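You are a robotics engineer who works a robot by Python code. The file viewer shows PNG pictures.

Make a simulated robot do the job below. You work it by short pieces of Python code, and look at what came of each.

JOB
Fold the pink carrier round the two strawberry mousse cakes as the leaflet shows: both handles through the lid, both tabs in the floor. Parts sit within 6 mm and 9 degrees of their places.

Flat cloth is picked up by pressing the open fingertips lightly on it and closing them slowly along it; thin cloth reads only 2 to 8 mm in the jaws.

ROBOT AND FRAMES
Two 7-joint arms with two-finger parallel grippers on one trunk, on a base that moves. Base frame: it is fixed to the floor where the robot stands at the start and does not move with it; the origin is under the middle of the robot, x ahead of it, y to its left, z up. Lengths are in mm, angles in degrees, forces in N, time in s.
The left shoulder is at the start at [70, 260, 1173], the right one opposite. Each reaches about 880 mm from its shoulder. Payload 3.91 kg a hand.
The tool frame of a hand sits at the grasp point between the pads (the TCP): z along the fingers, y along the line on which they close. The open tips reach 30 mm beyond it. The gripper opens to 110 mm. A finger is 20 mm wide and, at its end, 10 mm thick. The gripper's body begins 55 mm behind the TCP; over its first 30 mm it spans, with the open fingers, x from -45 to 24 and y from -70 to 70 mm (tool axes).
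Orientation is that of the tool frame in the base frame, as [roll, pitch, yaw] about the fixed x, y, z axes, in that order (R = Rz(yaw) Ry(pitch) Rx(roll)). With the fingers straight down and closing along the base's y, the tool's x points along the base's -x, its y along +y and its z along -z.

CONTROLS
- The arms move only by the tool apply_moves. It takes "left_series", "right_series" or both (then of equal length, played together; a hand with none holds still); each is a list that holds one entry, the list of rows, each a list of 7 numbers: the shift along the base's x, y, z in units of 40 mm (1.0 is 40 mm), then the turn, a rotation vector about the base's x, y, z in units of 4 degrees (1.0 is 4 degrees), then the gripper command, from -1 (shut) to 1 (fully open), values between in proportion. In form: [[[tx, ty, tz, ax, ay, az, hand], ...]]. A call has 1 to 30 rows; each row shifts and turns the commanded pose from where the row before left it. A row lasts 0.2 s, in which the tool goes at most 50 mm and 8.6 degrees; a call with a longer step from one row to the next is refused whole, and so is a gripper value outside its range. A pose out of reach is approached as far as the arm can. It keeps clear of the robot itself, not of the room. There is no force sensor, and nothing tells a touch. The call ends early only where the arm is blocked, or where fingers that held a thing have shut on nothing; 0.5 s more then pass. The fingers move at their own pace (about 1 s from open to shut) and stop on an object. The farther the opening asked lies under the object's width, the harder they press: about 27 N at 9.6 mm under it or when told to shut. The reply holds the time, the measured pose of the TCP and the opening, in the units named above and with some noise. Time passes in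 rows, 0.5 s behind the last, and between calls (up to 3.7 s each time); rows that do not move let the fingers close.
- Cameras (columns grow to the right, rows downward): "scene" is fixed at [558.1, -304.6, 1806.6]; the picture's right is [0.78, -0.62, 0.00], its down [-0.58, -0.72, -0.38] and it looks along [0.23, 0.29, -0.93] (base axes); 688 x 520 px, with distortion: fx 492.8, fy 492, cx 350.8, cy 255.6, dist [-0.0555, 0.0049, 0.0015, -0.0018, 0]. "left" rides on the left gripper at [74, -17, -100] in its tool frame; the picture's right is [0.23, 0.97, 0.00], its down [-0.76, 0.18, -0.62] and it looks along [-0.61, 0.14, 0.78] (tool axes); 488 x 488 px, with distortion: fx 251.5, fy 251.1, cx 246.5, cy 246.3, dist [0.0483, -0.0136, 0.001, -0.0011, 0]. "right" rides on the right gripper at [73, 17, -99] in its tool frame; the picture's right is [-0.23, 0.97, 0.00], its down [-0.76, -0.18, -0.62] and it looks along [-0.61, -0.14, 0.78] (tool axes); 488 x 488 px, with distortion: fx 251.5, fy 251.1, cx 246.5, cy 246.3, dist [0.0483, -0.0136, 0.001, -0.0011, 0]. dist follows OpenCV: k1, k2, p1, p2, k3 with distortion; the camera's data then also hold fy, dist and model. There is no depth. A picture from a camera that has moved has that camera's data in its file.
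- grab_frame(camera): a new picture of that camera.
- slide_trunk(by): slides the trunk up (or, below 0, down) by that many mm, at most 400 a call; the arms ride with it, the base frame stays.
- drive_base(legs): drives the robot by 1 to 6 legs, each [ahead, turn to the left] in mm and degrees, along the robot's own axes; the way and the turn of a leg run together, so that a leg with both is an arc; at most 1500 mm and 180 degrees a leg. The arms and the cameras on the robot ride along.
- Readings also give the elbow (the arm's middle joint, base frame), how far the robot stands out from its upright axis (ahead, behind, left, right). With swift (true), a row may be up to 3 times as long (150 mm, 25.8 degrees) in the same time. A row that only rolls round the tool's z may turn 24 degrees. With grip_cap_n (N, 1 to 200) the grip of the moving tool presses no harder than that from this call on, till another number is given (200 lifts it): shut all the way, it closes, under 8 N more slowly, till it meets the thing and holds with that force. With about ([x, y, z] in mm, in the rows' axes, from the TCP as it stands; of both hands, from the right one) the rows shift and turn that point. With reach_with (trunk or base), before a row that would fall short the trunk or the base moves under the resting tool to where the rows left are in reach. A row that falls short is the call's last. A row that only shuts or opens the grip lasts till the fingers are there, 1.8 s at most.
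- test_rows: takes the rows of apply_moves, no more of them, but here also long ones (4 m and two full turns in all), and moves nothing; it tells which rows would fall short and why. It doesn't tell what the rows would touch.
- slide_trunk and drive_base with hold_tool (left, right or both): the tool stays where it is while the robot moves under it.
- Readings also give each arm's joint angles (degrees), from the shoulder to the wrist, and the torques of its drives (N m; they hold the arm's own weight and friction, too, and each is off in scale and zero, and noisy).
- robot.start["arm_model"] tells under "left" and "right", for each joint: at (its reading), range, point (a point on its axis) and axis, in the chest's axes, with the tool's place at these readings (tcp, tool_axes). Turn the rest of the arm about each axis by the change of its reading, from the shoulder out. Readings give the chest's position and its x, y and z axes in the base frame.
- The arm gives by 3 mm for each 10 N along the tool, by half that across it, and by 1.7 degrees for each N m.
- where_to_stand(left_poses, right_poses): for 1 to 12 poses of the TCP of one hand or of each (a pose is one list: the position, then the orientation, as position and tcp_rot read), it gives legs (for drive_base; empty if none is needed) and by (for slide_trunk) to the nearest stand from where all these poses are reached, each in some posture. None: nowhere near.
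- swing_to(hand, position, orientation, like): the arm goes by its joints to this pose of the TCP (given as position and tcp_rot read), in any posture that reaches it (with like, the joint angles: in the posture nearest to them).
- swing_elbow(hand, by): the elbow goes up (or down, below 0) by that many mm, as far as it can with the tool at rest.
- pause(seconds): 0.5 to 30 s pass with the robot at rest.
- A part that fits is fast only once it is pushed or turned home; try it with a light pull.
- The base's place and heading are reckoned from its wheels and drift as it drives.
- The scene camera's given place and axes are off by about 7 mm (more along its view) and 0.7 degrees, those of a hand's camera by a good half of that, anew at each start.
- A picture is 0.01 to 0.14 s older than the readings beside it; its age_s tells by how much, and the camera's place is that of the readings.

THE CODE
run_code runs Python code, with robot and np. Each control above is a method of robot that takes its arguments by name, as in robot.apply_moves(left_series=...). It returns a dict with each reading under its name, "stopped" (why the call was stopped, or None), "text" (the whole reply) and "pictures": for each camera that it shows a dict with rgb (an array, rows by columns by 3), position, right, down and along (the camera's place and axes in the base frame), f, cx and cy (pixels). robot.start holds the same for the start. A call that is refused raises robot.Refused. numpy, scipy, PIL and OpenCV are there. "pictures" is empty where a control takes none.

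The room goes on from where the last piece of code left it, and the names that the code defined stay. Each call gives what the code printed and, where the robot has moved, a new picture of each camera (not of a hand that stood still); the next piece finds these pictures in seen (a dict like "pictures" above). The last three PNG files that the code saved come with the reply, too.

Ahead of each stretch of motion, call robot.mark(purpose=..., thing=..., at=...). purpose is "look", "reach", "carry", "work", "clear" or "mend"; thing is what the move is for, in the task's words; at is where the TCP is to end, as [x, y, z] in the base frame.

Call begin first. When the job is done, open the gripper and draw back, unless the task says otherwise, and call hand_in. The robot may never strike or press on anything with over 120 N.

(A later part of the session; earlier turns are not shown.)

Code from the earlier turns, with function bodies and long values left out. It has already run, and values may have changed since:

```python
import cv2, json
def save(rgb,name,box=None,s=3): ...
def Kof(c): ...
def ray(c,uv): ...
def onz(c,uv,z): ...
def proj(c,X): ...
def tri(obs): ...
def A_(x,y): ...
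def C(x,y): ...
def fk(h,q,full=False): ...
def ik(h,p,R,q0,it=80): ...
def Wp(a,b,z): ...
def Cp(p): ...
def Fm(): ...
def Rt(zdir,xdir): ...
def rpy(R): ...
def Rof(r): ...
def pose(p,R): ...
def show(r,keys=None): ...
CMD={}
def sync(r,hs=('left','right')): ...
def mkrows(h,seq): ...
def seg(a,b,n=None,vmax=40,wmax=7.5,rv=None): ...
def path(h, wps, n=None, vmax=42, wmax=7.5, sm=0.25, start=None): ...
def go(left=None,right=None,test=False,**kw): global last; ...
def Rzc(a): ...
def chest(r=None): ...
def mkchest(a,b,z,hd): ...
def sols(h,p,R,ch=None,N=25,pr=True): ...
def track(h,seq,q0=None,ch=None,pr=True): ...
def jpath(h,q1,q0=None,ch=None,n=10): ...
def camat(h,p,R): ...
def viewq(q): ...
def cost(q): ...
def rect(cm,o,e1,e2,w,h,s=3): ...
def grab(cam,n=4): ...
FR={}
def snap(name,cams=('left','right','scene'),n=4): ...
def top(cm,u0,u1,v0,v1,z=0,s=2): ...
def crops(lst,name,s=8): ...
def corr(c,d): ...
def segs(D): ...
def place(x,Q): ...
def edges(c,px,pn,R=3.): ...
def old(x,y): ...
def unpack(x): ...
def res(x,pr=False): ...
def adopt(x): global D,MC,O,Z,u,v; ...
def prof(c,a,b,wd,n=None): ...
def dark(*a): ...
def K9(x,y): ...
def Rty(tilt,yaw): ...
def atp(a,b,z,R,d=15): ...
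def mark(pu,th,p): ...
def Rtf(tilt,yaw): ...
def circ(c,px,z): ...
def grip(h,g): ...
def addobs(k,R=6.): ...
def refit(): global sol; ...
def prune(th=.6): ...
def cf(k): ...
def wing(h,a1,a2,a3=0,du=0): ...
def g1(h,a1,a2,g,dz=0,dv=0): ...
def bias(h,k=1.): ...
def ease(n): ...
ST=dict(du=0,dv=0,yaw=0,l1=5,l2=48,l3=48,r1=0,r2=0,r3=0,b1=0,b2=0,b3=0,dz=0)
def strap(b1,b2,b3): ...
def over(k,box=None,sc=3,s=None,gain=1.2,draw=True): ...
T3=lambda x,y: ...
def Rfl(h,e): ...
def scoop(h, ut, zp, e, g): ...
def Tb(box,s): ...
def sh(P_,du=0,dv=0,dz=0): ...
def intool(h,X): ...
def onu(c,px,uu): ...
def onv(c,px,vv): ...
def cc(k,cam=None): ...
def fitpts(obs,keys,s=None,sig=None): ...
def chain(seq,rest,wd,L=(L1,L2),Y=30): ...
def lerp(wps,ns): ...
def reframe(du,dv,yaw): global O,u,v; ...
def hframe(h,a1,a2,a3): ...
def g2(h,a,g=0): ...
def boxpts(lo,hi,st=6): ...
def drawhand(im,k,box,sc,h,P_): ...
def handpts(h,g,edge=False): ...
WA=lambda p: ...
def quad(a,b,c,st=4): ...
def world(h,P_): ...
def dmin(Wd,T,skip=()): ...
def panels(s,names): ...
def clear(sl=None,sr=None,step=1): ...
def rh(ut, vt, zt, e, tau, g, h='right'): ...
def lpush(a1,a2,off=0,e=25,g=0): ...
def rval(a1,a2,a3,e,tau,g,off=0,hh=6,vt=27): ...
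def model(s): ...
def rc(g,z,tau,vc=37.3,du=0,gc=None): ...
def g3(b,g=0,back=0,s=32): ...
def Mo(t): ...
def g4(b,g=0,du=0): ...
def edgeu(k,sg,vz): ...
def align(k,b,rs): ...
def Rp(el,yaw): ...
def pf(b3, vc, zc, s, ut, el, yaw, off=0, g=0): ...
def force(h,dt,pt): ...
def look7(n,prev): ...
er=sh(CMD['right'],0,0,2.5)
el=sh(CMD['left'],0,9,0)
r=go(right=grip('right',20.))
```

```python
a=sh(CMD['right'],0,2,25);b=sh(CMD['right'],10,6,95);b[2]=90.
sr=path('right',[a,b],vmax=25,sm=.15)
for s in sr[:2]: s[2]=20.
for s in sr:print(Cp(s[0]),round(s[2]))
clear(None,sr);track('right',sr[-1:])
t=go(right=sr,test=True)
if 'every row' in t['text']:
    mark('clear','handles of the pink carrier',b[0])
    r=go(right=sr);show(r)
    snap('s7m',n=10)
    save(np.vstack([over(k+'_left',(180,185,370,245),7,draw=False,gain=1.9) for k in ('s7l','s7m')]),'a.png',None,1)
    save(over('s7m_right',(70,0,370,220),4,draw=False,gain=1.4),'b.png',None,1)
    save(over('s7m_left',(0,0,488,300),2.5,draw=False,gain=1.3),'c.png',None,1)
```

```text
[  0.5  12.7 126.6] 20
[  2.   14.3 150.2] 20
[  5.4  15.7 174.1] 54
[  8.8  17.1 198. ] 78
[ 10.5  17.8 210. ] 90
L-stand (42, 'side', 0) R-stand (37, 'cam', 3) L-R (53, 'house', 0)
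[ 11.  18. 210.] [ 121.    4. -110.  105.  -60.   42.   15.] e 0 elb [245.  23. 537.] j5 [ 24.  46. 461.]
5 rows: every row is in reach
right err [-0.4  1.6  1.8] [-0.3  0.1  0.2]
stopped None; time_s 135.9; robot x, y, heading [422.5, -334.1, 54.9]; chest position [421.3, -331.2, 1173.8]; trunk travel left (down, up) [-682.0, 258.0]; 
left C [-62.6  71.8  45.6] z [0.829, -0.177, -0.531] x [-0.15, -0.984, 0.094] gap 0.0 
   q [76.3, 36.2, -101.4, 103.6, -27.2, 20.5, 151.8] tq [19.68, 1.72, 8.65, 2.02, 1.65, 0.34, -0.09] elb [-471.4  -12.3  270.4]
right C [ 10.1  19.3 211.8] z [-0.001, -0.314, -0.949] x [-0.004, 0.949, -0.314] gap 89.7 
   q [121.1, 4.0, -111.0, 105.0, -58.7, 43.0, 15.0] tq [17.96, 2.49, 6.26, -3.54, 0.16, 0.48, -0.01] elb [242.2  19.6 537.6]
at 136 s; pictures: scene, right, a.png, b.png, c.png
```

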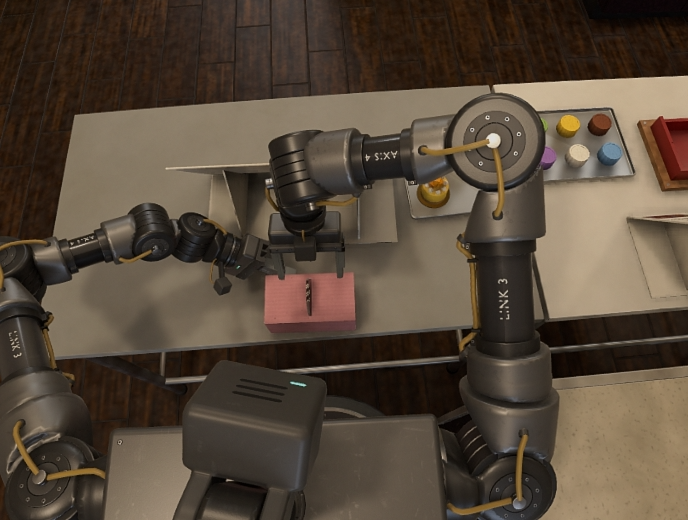

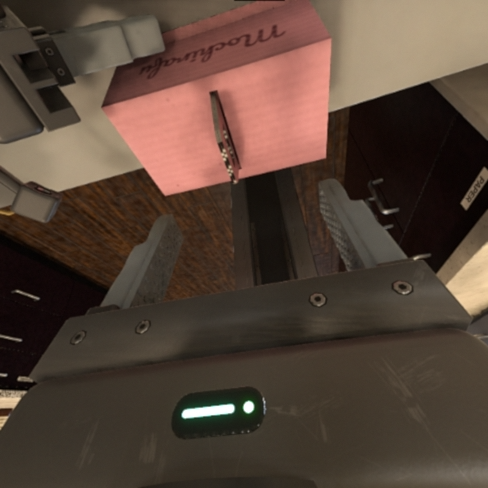

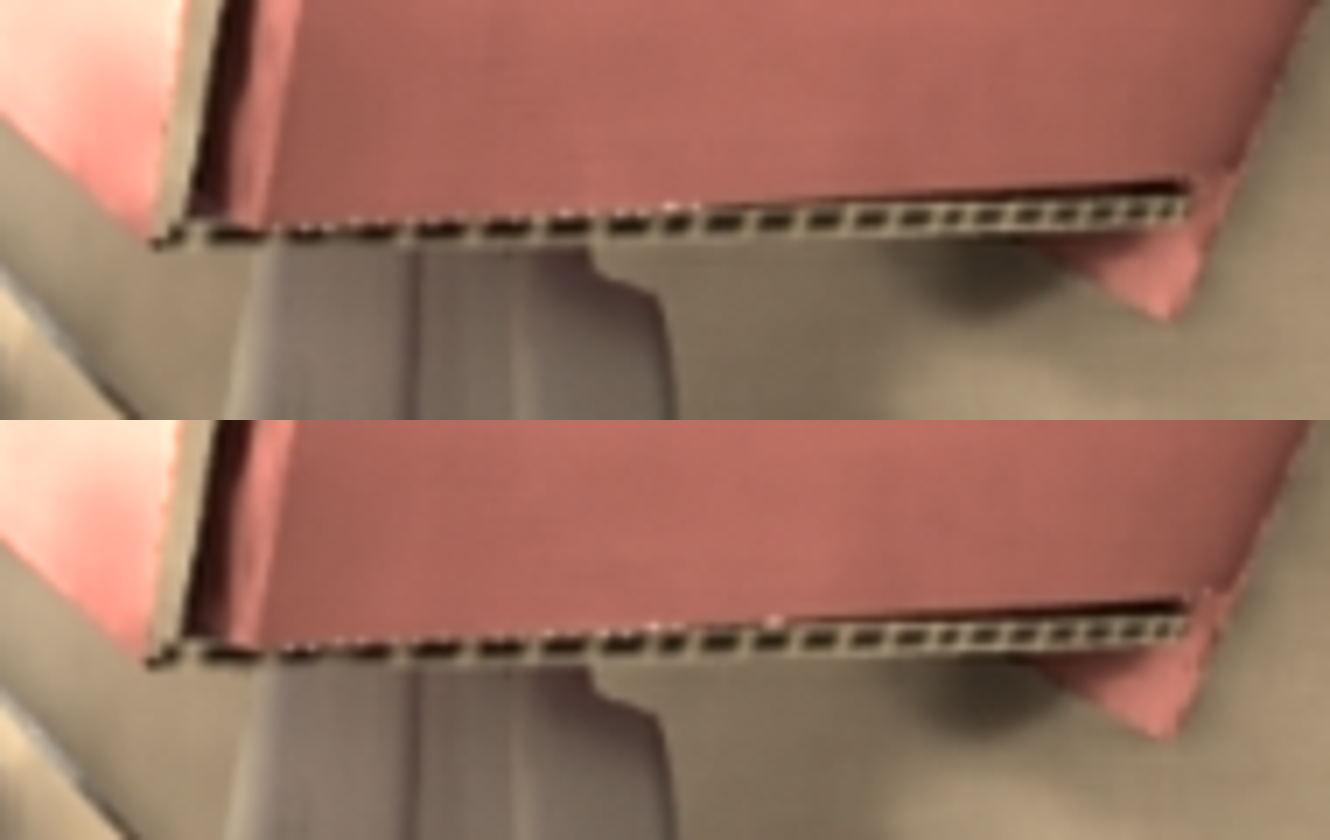

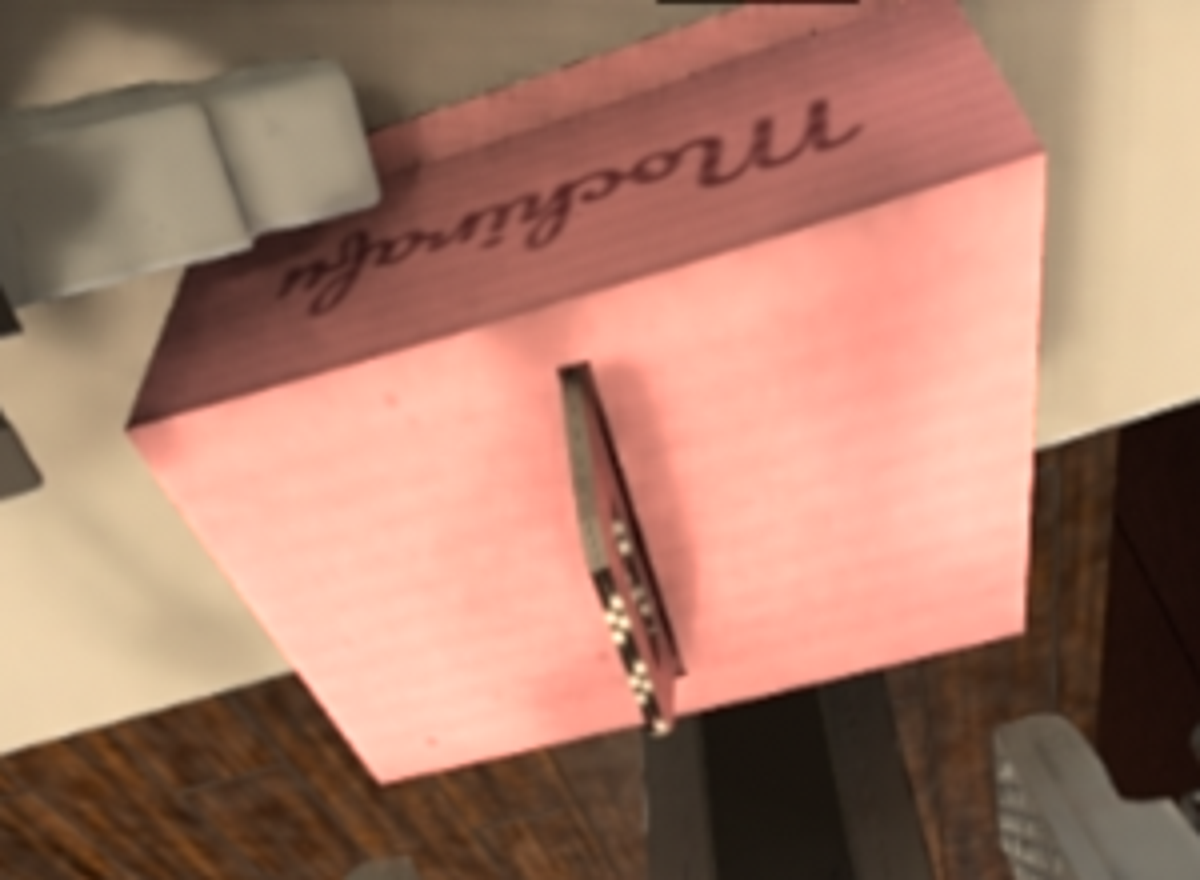

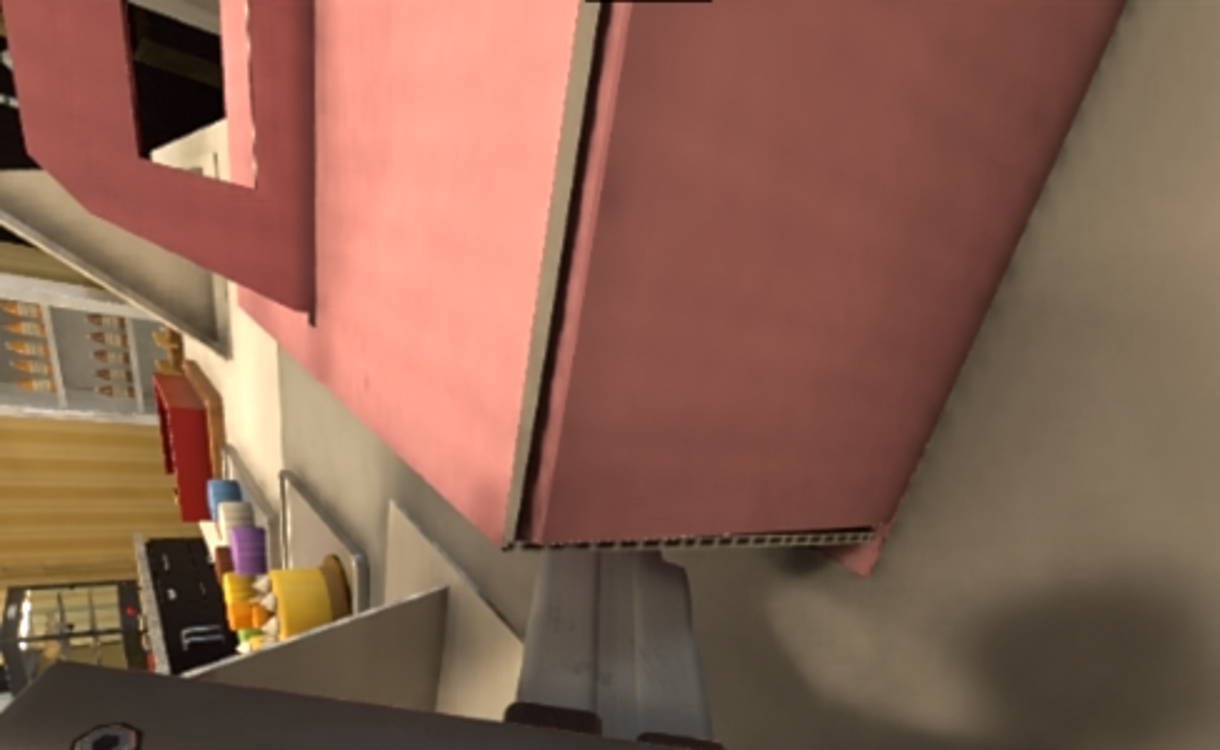

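```python
r=robot.pause(seconds=3);last=r
snap('s7n',n=10)
def shift(a,b,box):
    A=FR[a]['rgb'][box[1]:box[3],box[0]:box[2]].mean(2).astype(np.float32);B_=FR[b]['rgb'][box[1]:box[3],box[0]:box[2]].mean(2).astype(np.float32)
    W=np.eye(2,3,dtype=np.float32);cv2.findTransformECC(A,B_,W,cv2.MOTION_TRANSLATION,(3,100,1e-6),None,1);return [round(float(x),2) for x in W[:,2]]
print('lid corner',shift('s7m_left','s7n_left',(192,190,210,226)),'lip',shift('s7m_left','s7n_left',(338,220,360,236)))
save(np.vstack([over(k+'_left',(180,185,370,245),7,draw=False,gain=1.9) for k in ('s7m','s7n')]),'a.png',None,1)
zt=CMD['left'][1][:,2]
a=sh(CMD['left'],-62,3,42);b=sh(CMD['left'],-130,-25,100);b[1]=Rp(32,0);b[2]=70.
sl=path('left',[a,b],vmax=30,sm=.2)
T_=panels({**ST,'b1':89,'b2':179,'b3':269,'du':-3,'dv':-1},['front','lid','lwall'])
for s in sl:print(Cp(s[0]),round(s[2]),dmin(world('left',s),T_))
clear(sl);track('left',sl[::2]);t=go(left=sl,test=True)
```

```text
lid corner [0.27, 0.06] lip [-0.03, 0.1]
[-74.6  72.4  52.4] 0 (9, 'tip1')
[-97.9  73.5  68.2] 0 (11, 'tip-1')
[-121.1   73.9   84.2] 1 (12, 'tip-1')
[-142.1   67.7  101.2] 18 (28, 'tip-1')
[-162.4   59.3  118.5] 39 (53, 'tip-1')
[-182.7   51.   135.8] 60 (82, 'tip-1')
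[-192.9   46.8  144.5] 70 (97, 'tip-1')
L-stand (44, 'side', 0) R-stand (42, 'cam', 0) L-R (78, 'house', 0)
[-75.  72.  52.] [  77.   38. -101.  104.  -28.   22.  152.] e 0 elb [-483.  -15.  276.] j5 [-288.   94.  205.]
[-121.   74.   84.] [  81.   45. -101.  107.  -30.   26.  152.] e 0 elb [-519.  -38.  302.] j5 [-332.   89.  238.]
[-162.   59.  118.] [ 84.  54. -99. 116. -30.  23. 154.] e 0 elb [-563.  -81.  321.] j5 [-377.   53.  270.]
[-193.   47.  145.] [ 86.  62. -98. 122. -30.  21. 155.] e 0 elb [-591. -120.  334.] j5 [-409.   21.  294.]
7 rows: every row is in reach
at 139 s; pictures: scene, a.png
```

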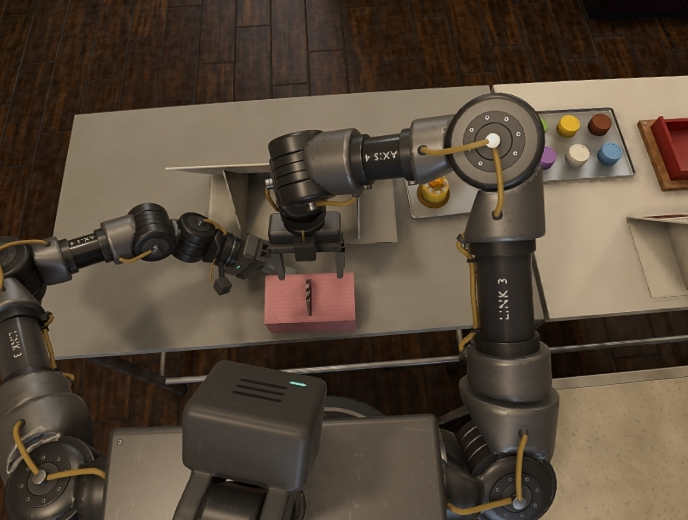

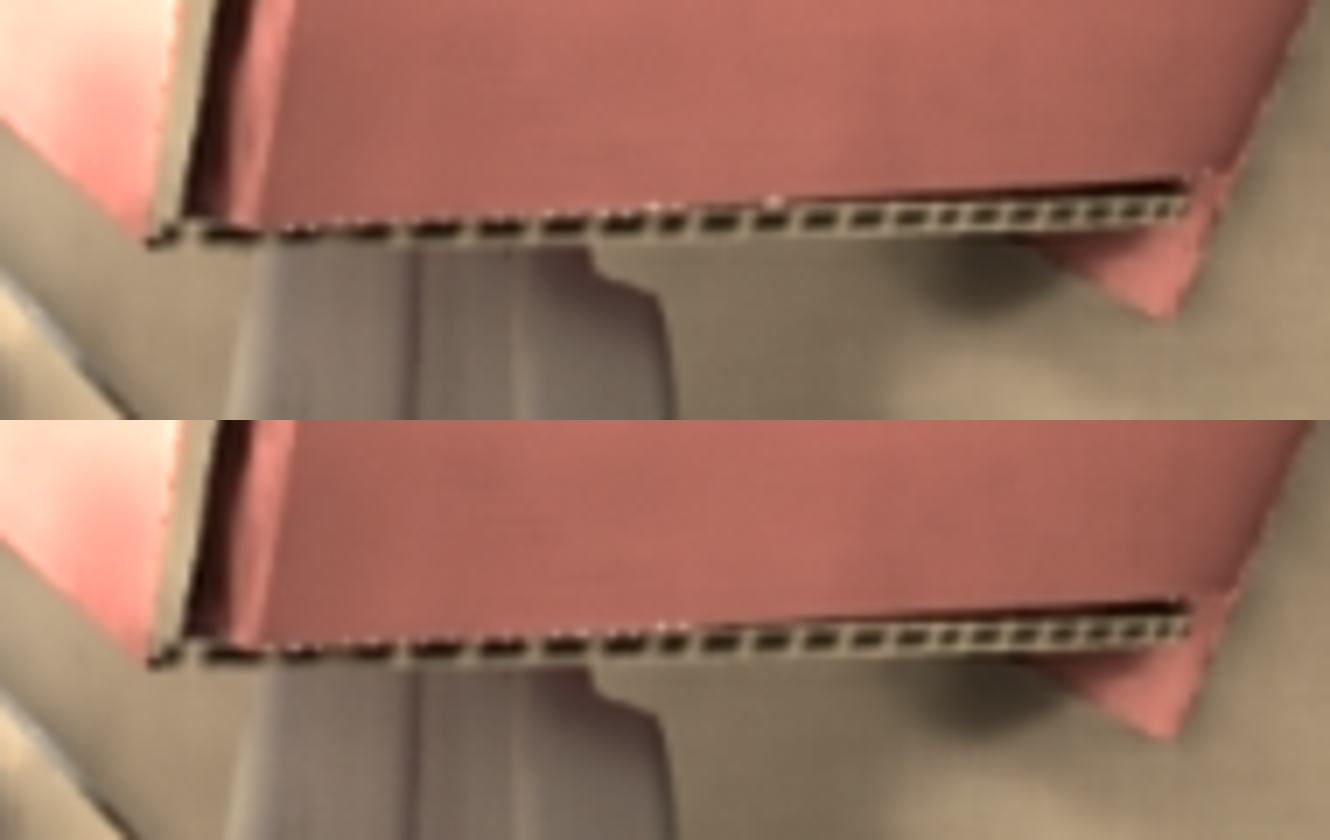

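```python
mark('clear','pink carrier',b[0])
r=go(left=sl);show(r)
snap('fin',n=8)
S={**ST,'b1':89,'b2':179,'b3':269,'du':-3,'dv':-1,'l1':90,'r1':90,'l3':90,'r3':90,'yaw':.7}
save(over('fin_left',(150,0,488,260),3,s=S,gain=1.3),'a.png',None,1)
save(over('fin_right',(70,0,370,220),4,draw=False,gain=1.3),'b.png',None,1)
s0=robot.start['pictures']['scene']['rgb']
save(np.vstack([np.array(s0)[140:360,130:520],FR['fin_scene']['rgb'][140:360,130:520]]),'c.png',None,3)
```

```text
left err [ 0.3 -0.1  0.6] [ 0.2 -0.  -0.2]
stopped None; time_s 140.7; robot x, y, heading [422.5, -334.1, 54.9]; chest position [420.5, -331.1, 1174.0]; trunk travel left (down, up) [-682.0, 258.0]; 
left C [-192.5   46.6  145.1] z [0.848, -0.001, -0.53] x [-0.003, -1.0, -0.003] gap 69.6 
   q [85.2, 61.8, -97.2, 121.9, -30.5, 21.6, 155.0] tq [14.92, 2.23, 8.57, 0.89, 1.88, 0.23, -0.15] elb [-592.4 -122.4  330.5]
right C [ 10.6  18.5 209.2] z [-0.001, -0.314, -0.949] x [-0.004, 0.949, -0.314] gap 89.7 
   q [120.9, 4.0, -111.1, 105.1, -58.7, 42.9, 15.0] tq [18.61, 2.62, 6.29, -3.31, 0.19, 0.39, 0.05] elb [245.8  22.8 539.3]
at 141 s; pictures: scene, left, a.png, b.png, c.png
```

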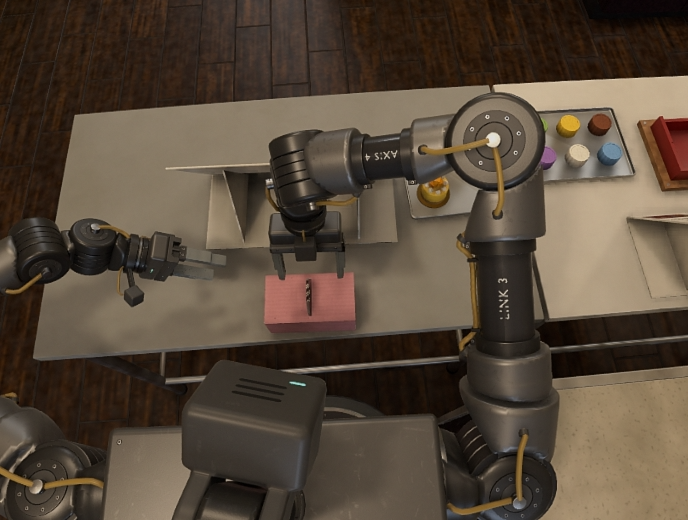

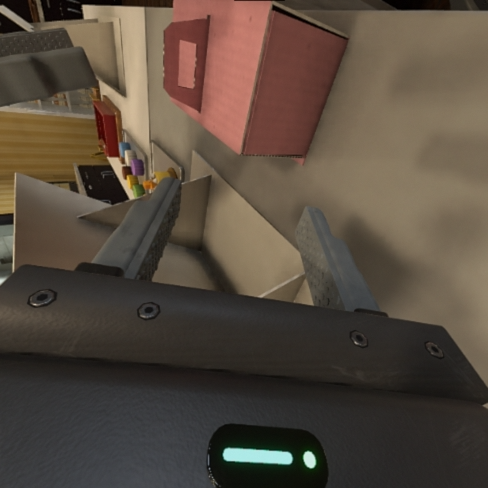

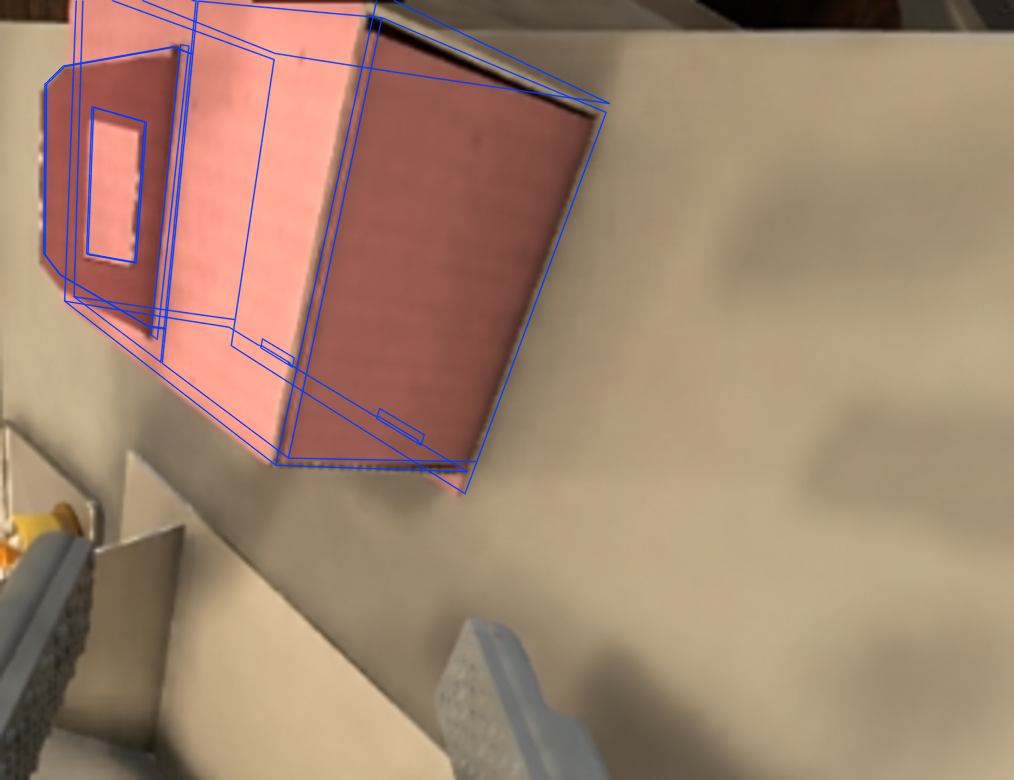

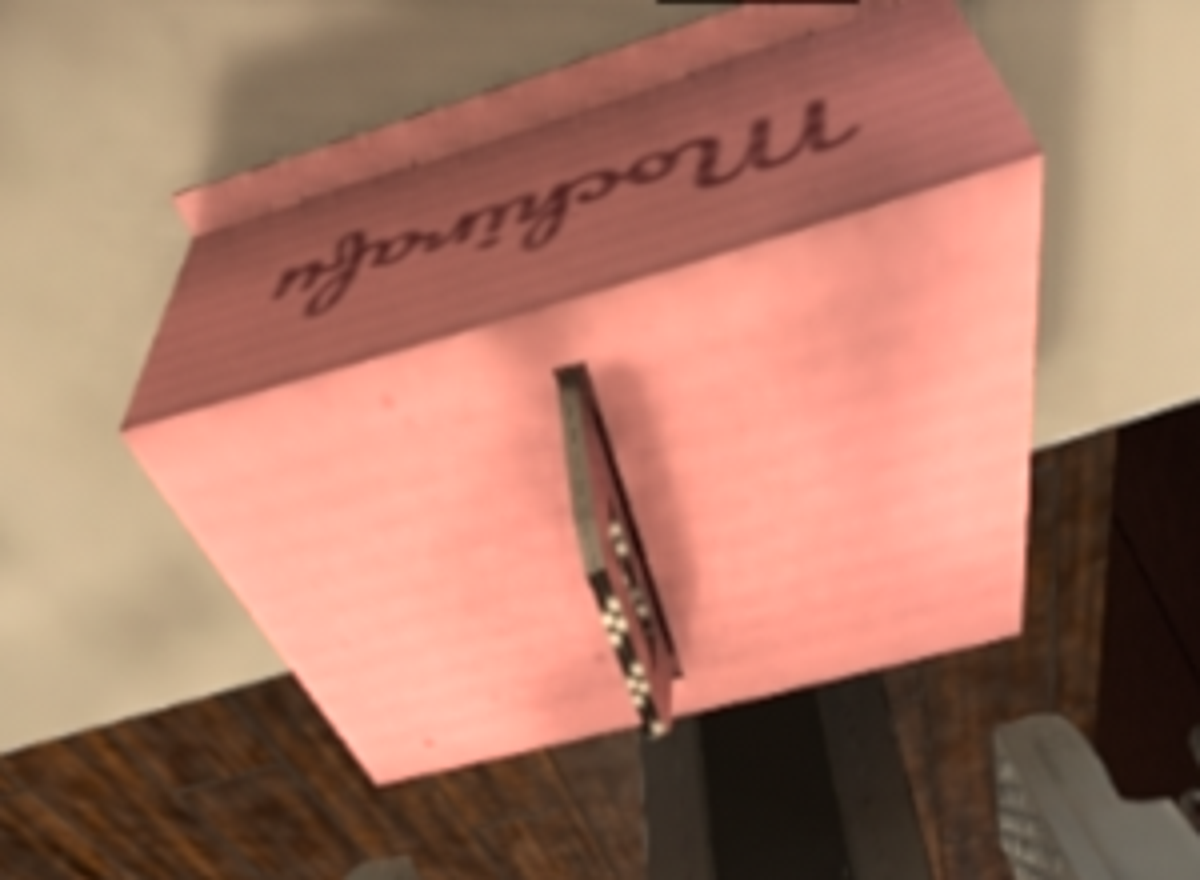

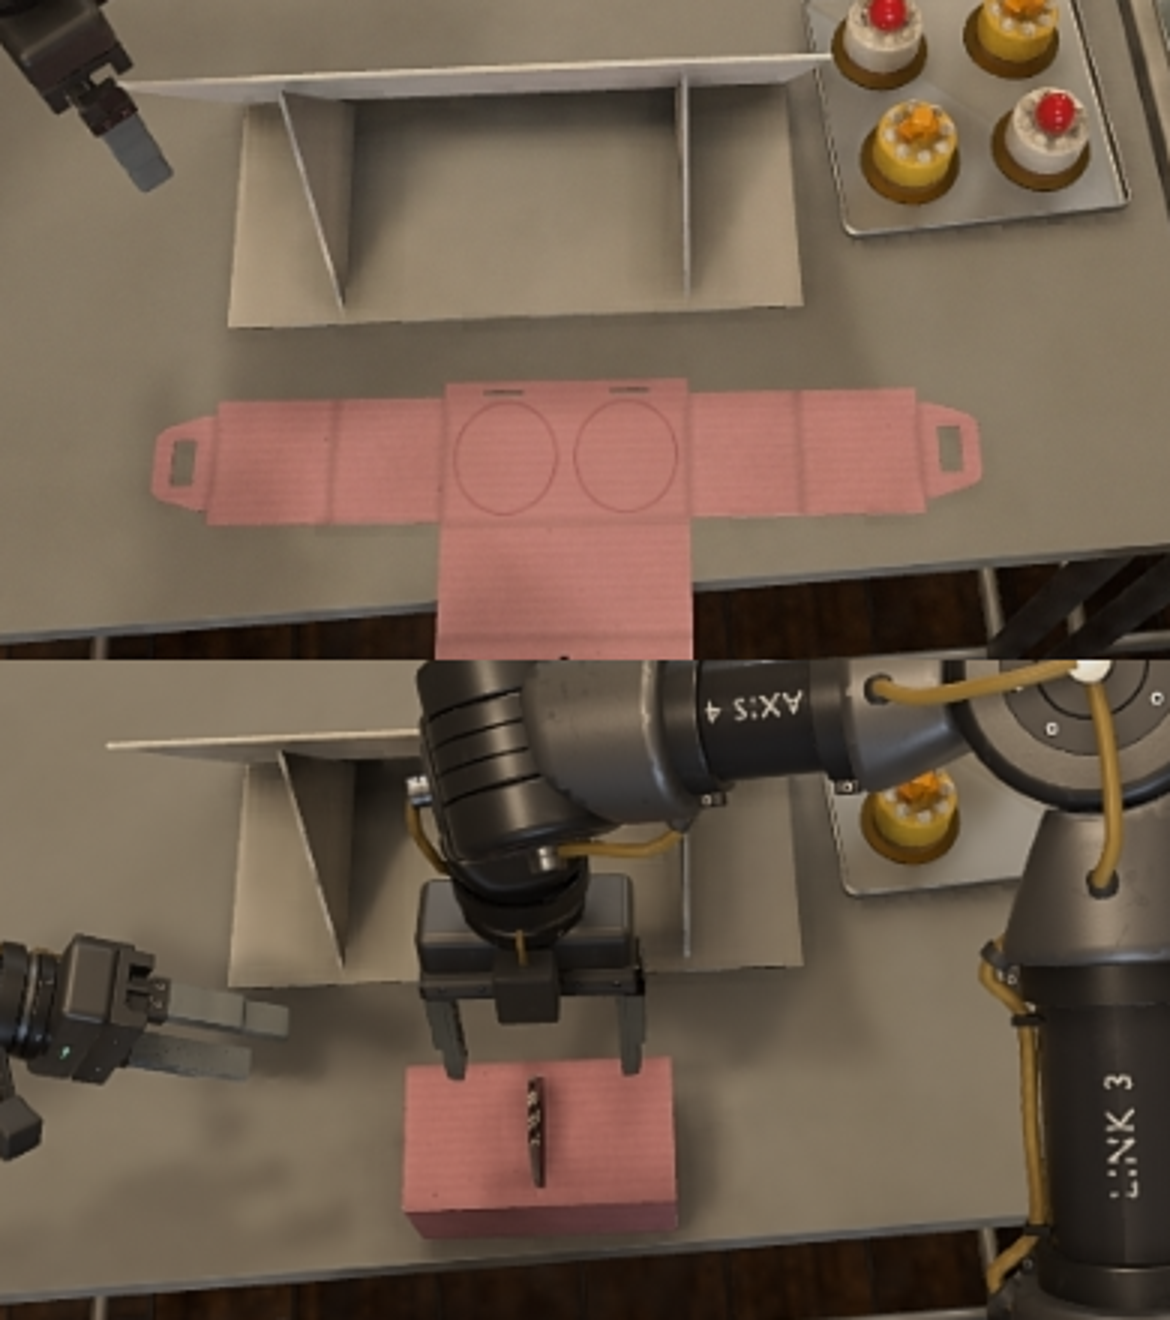

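Request:
hand_in()

```text
Handed in.
```

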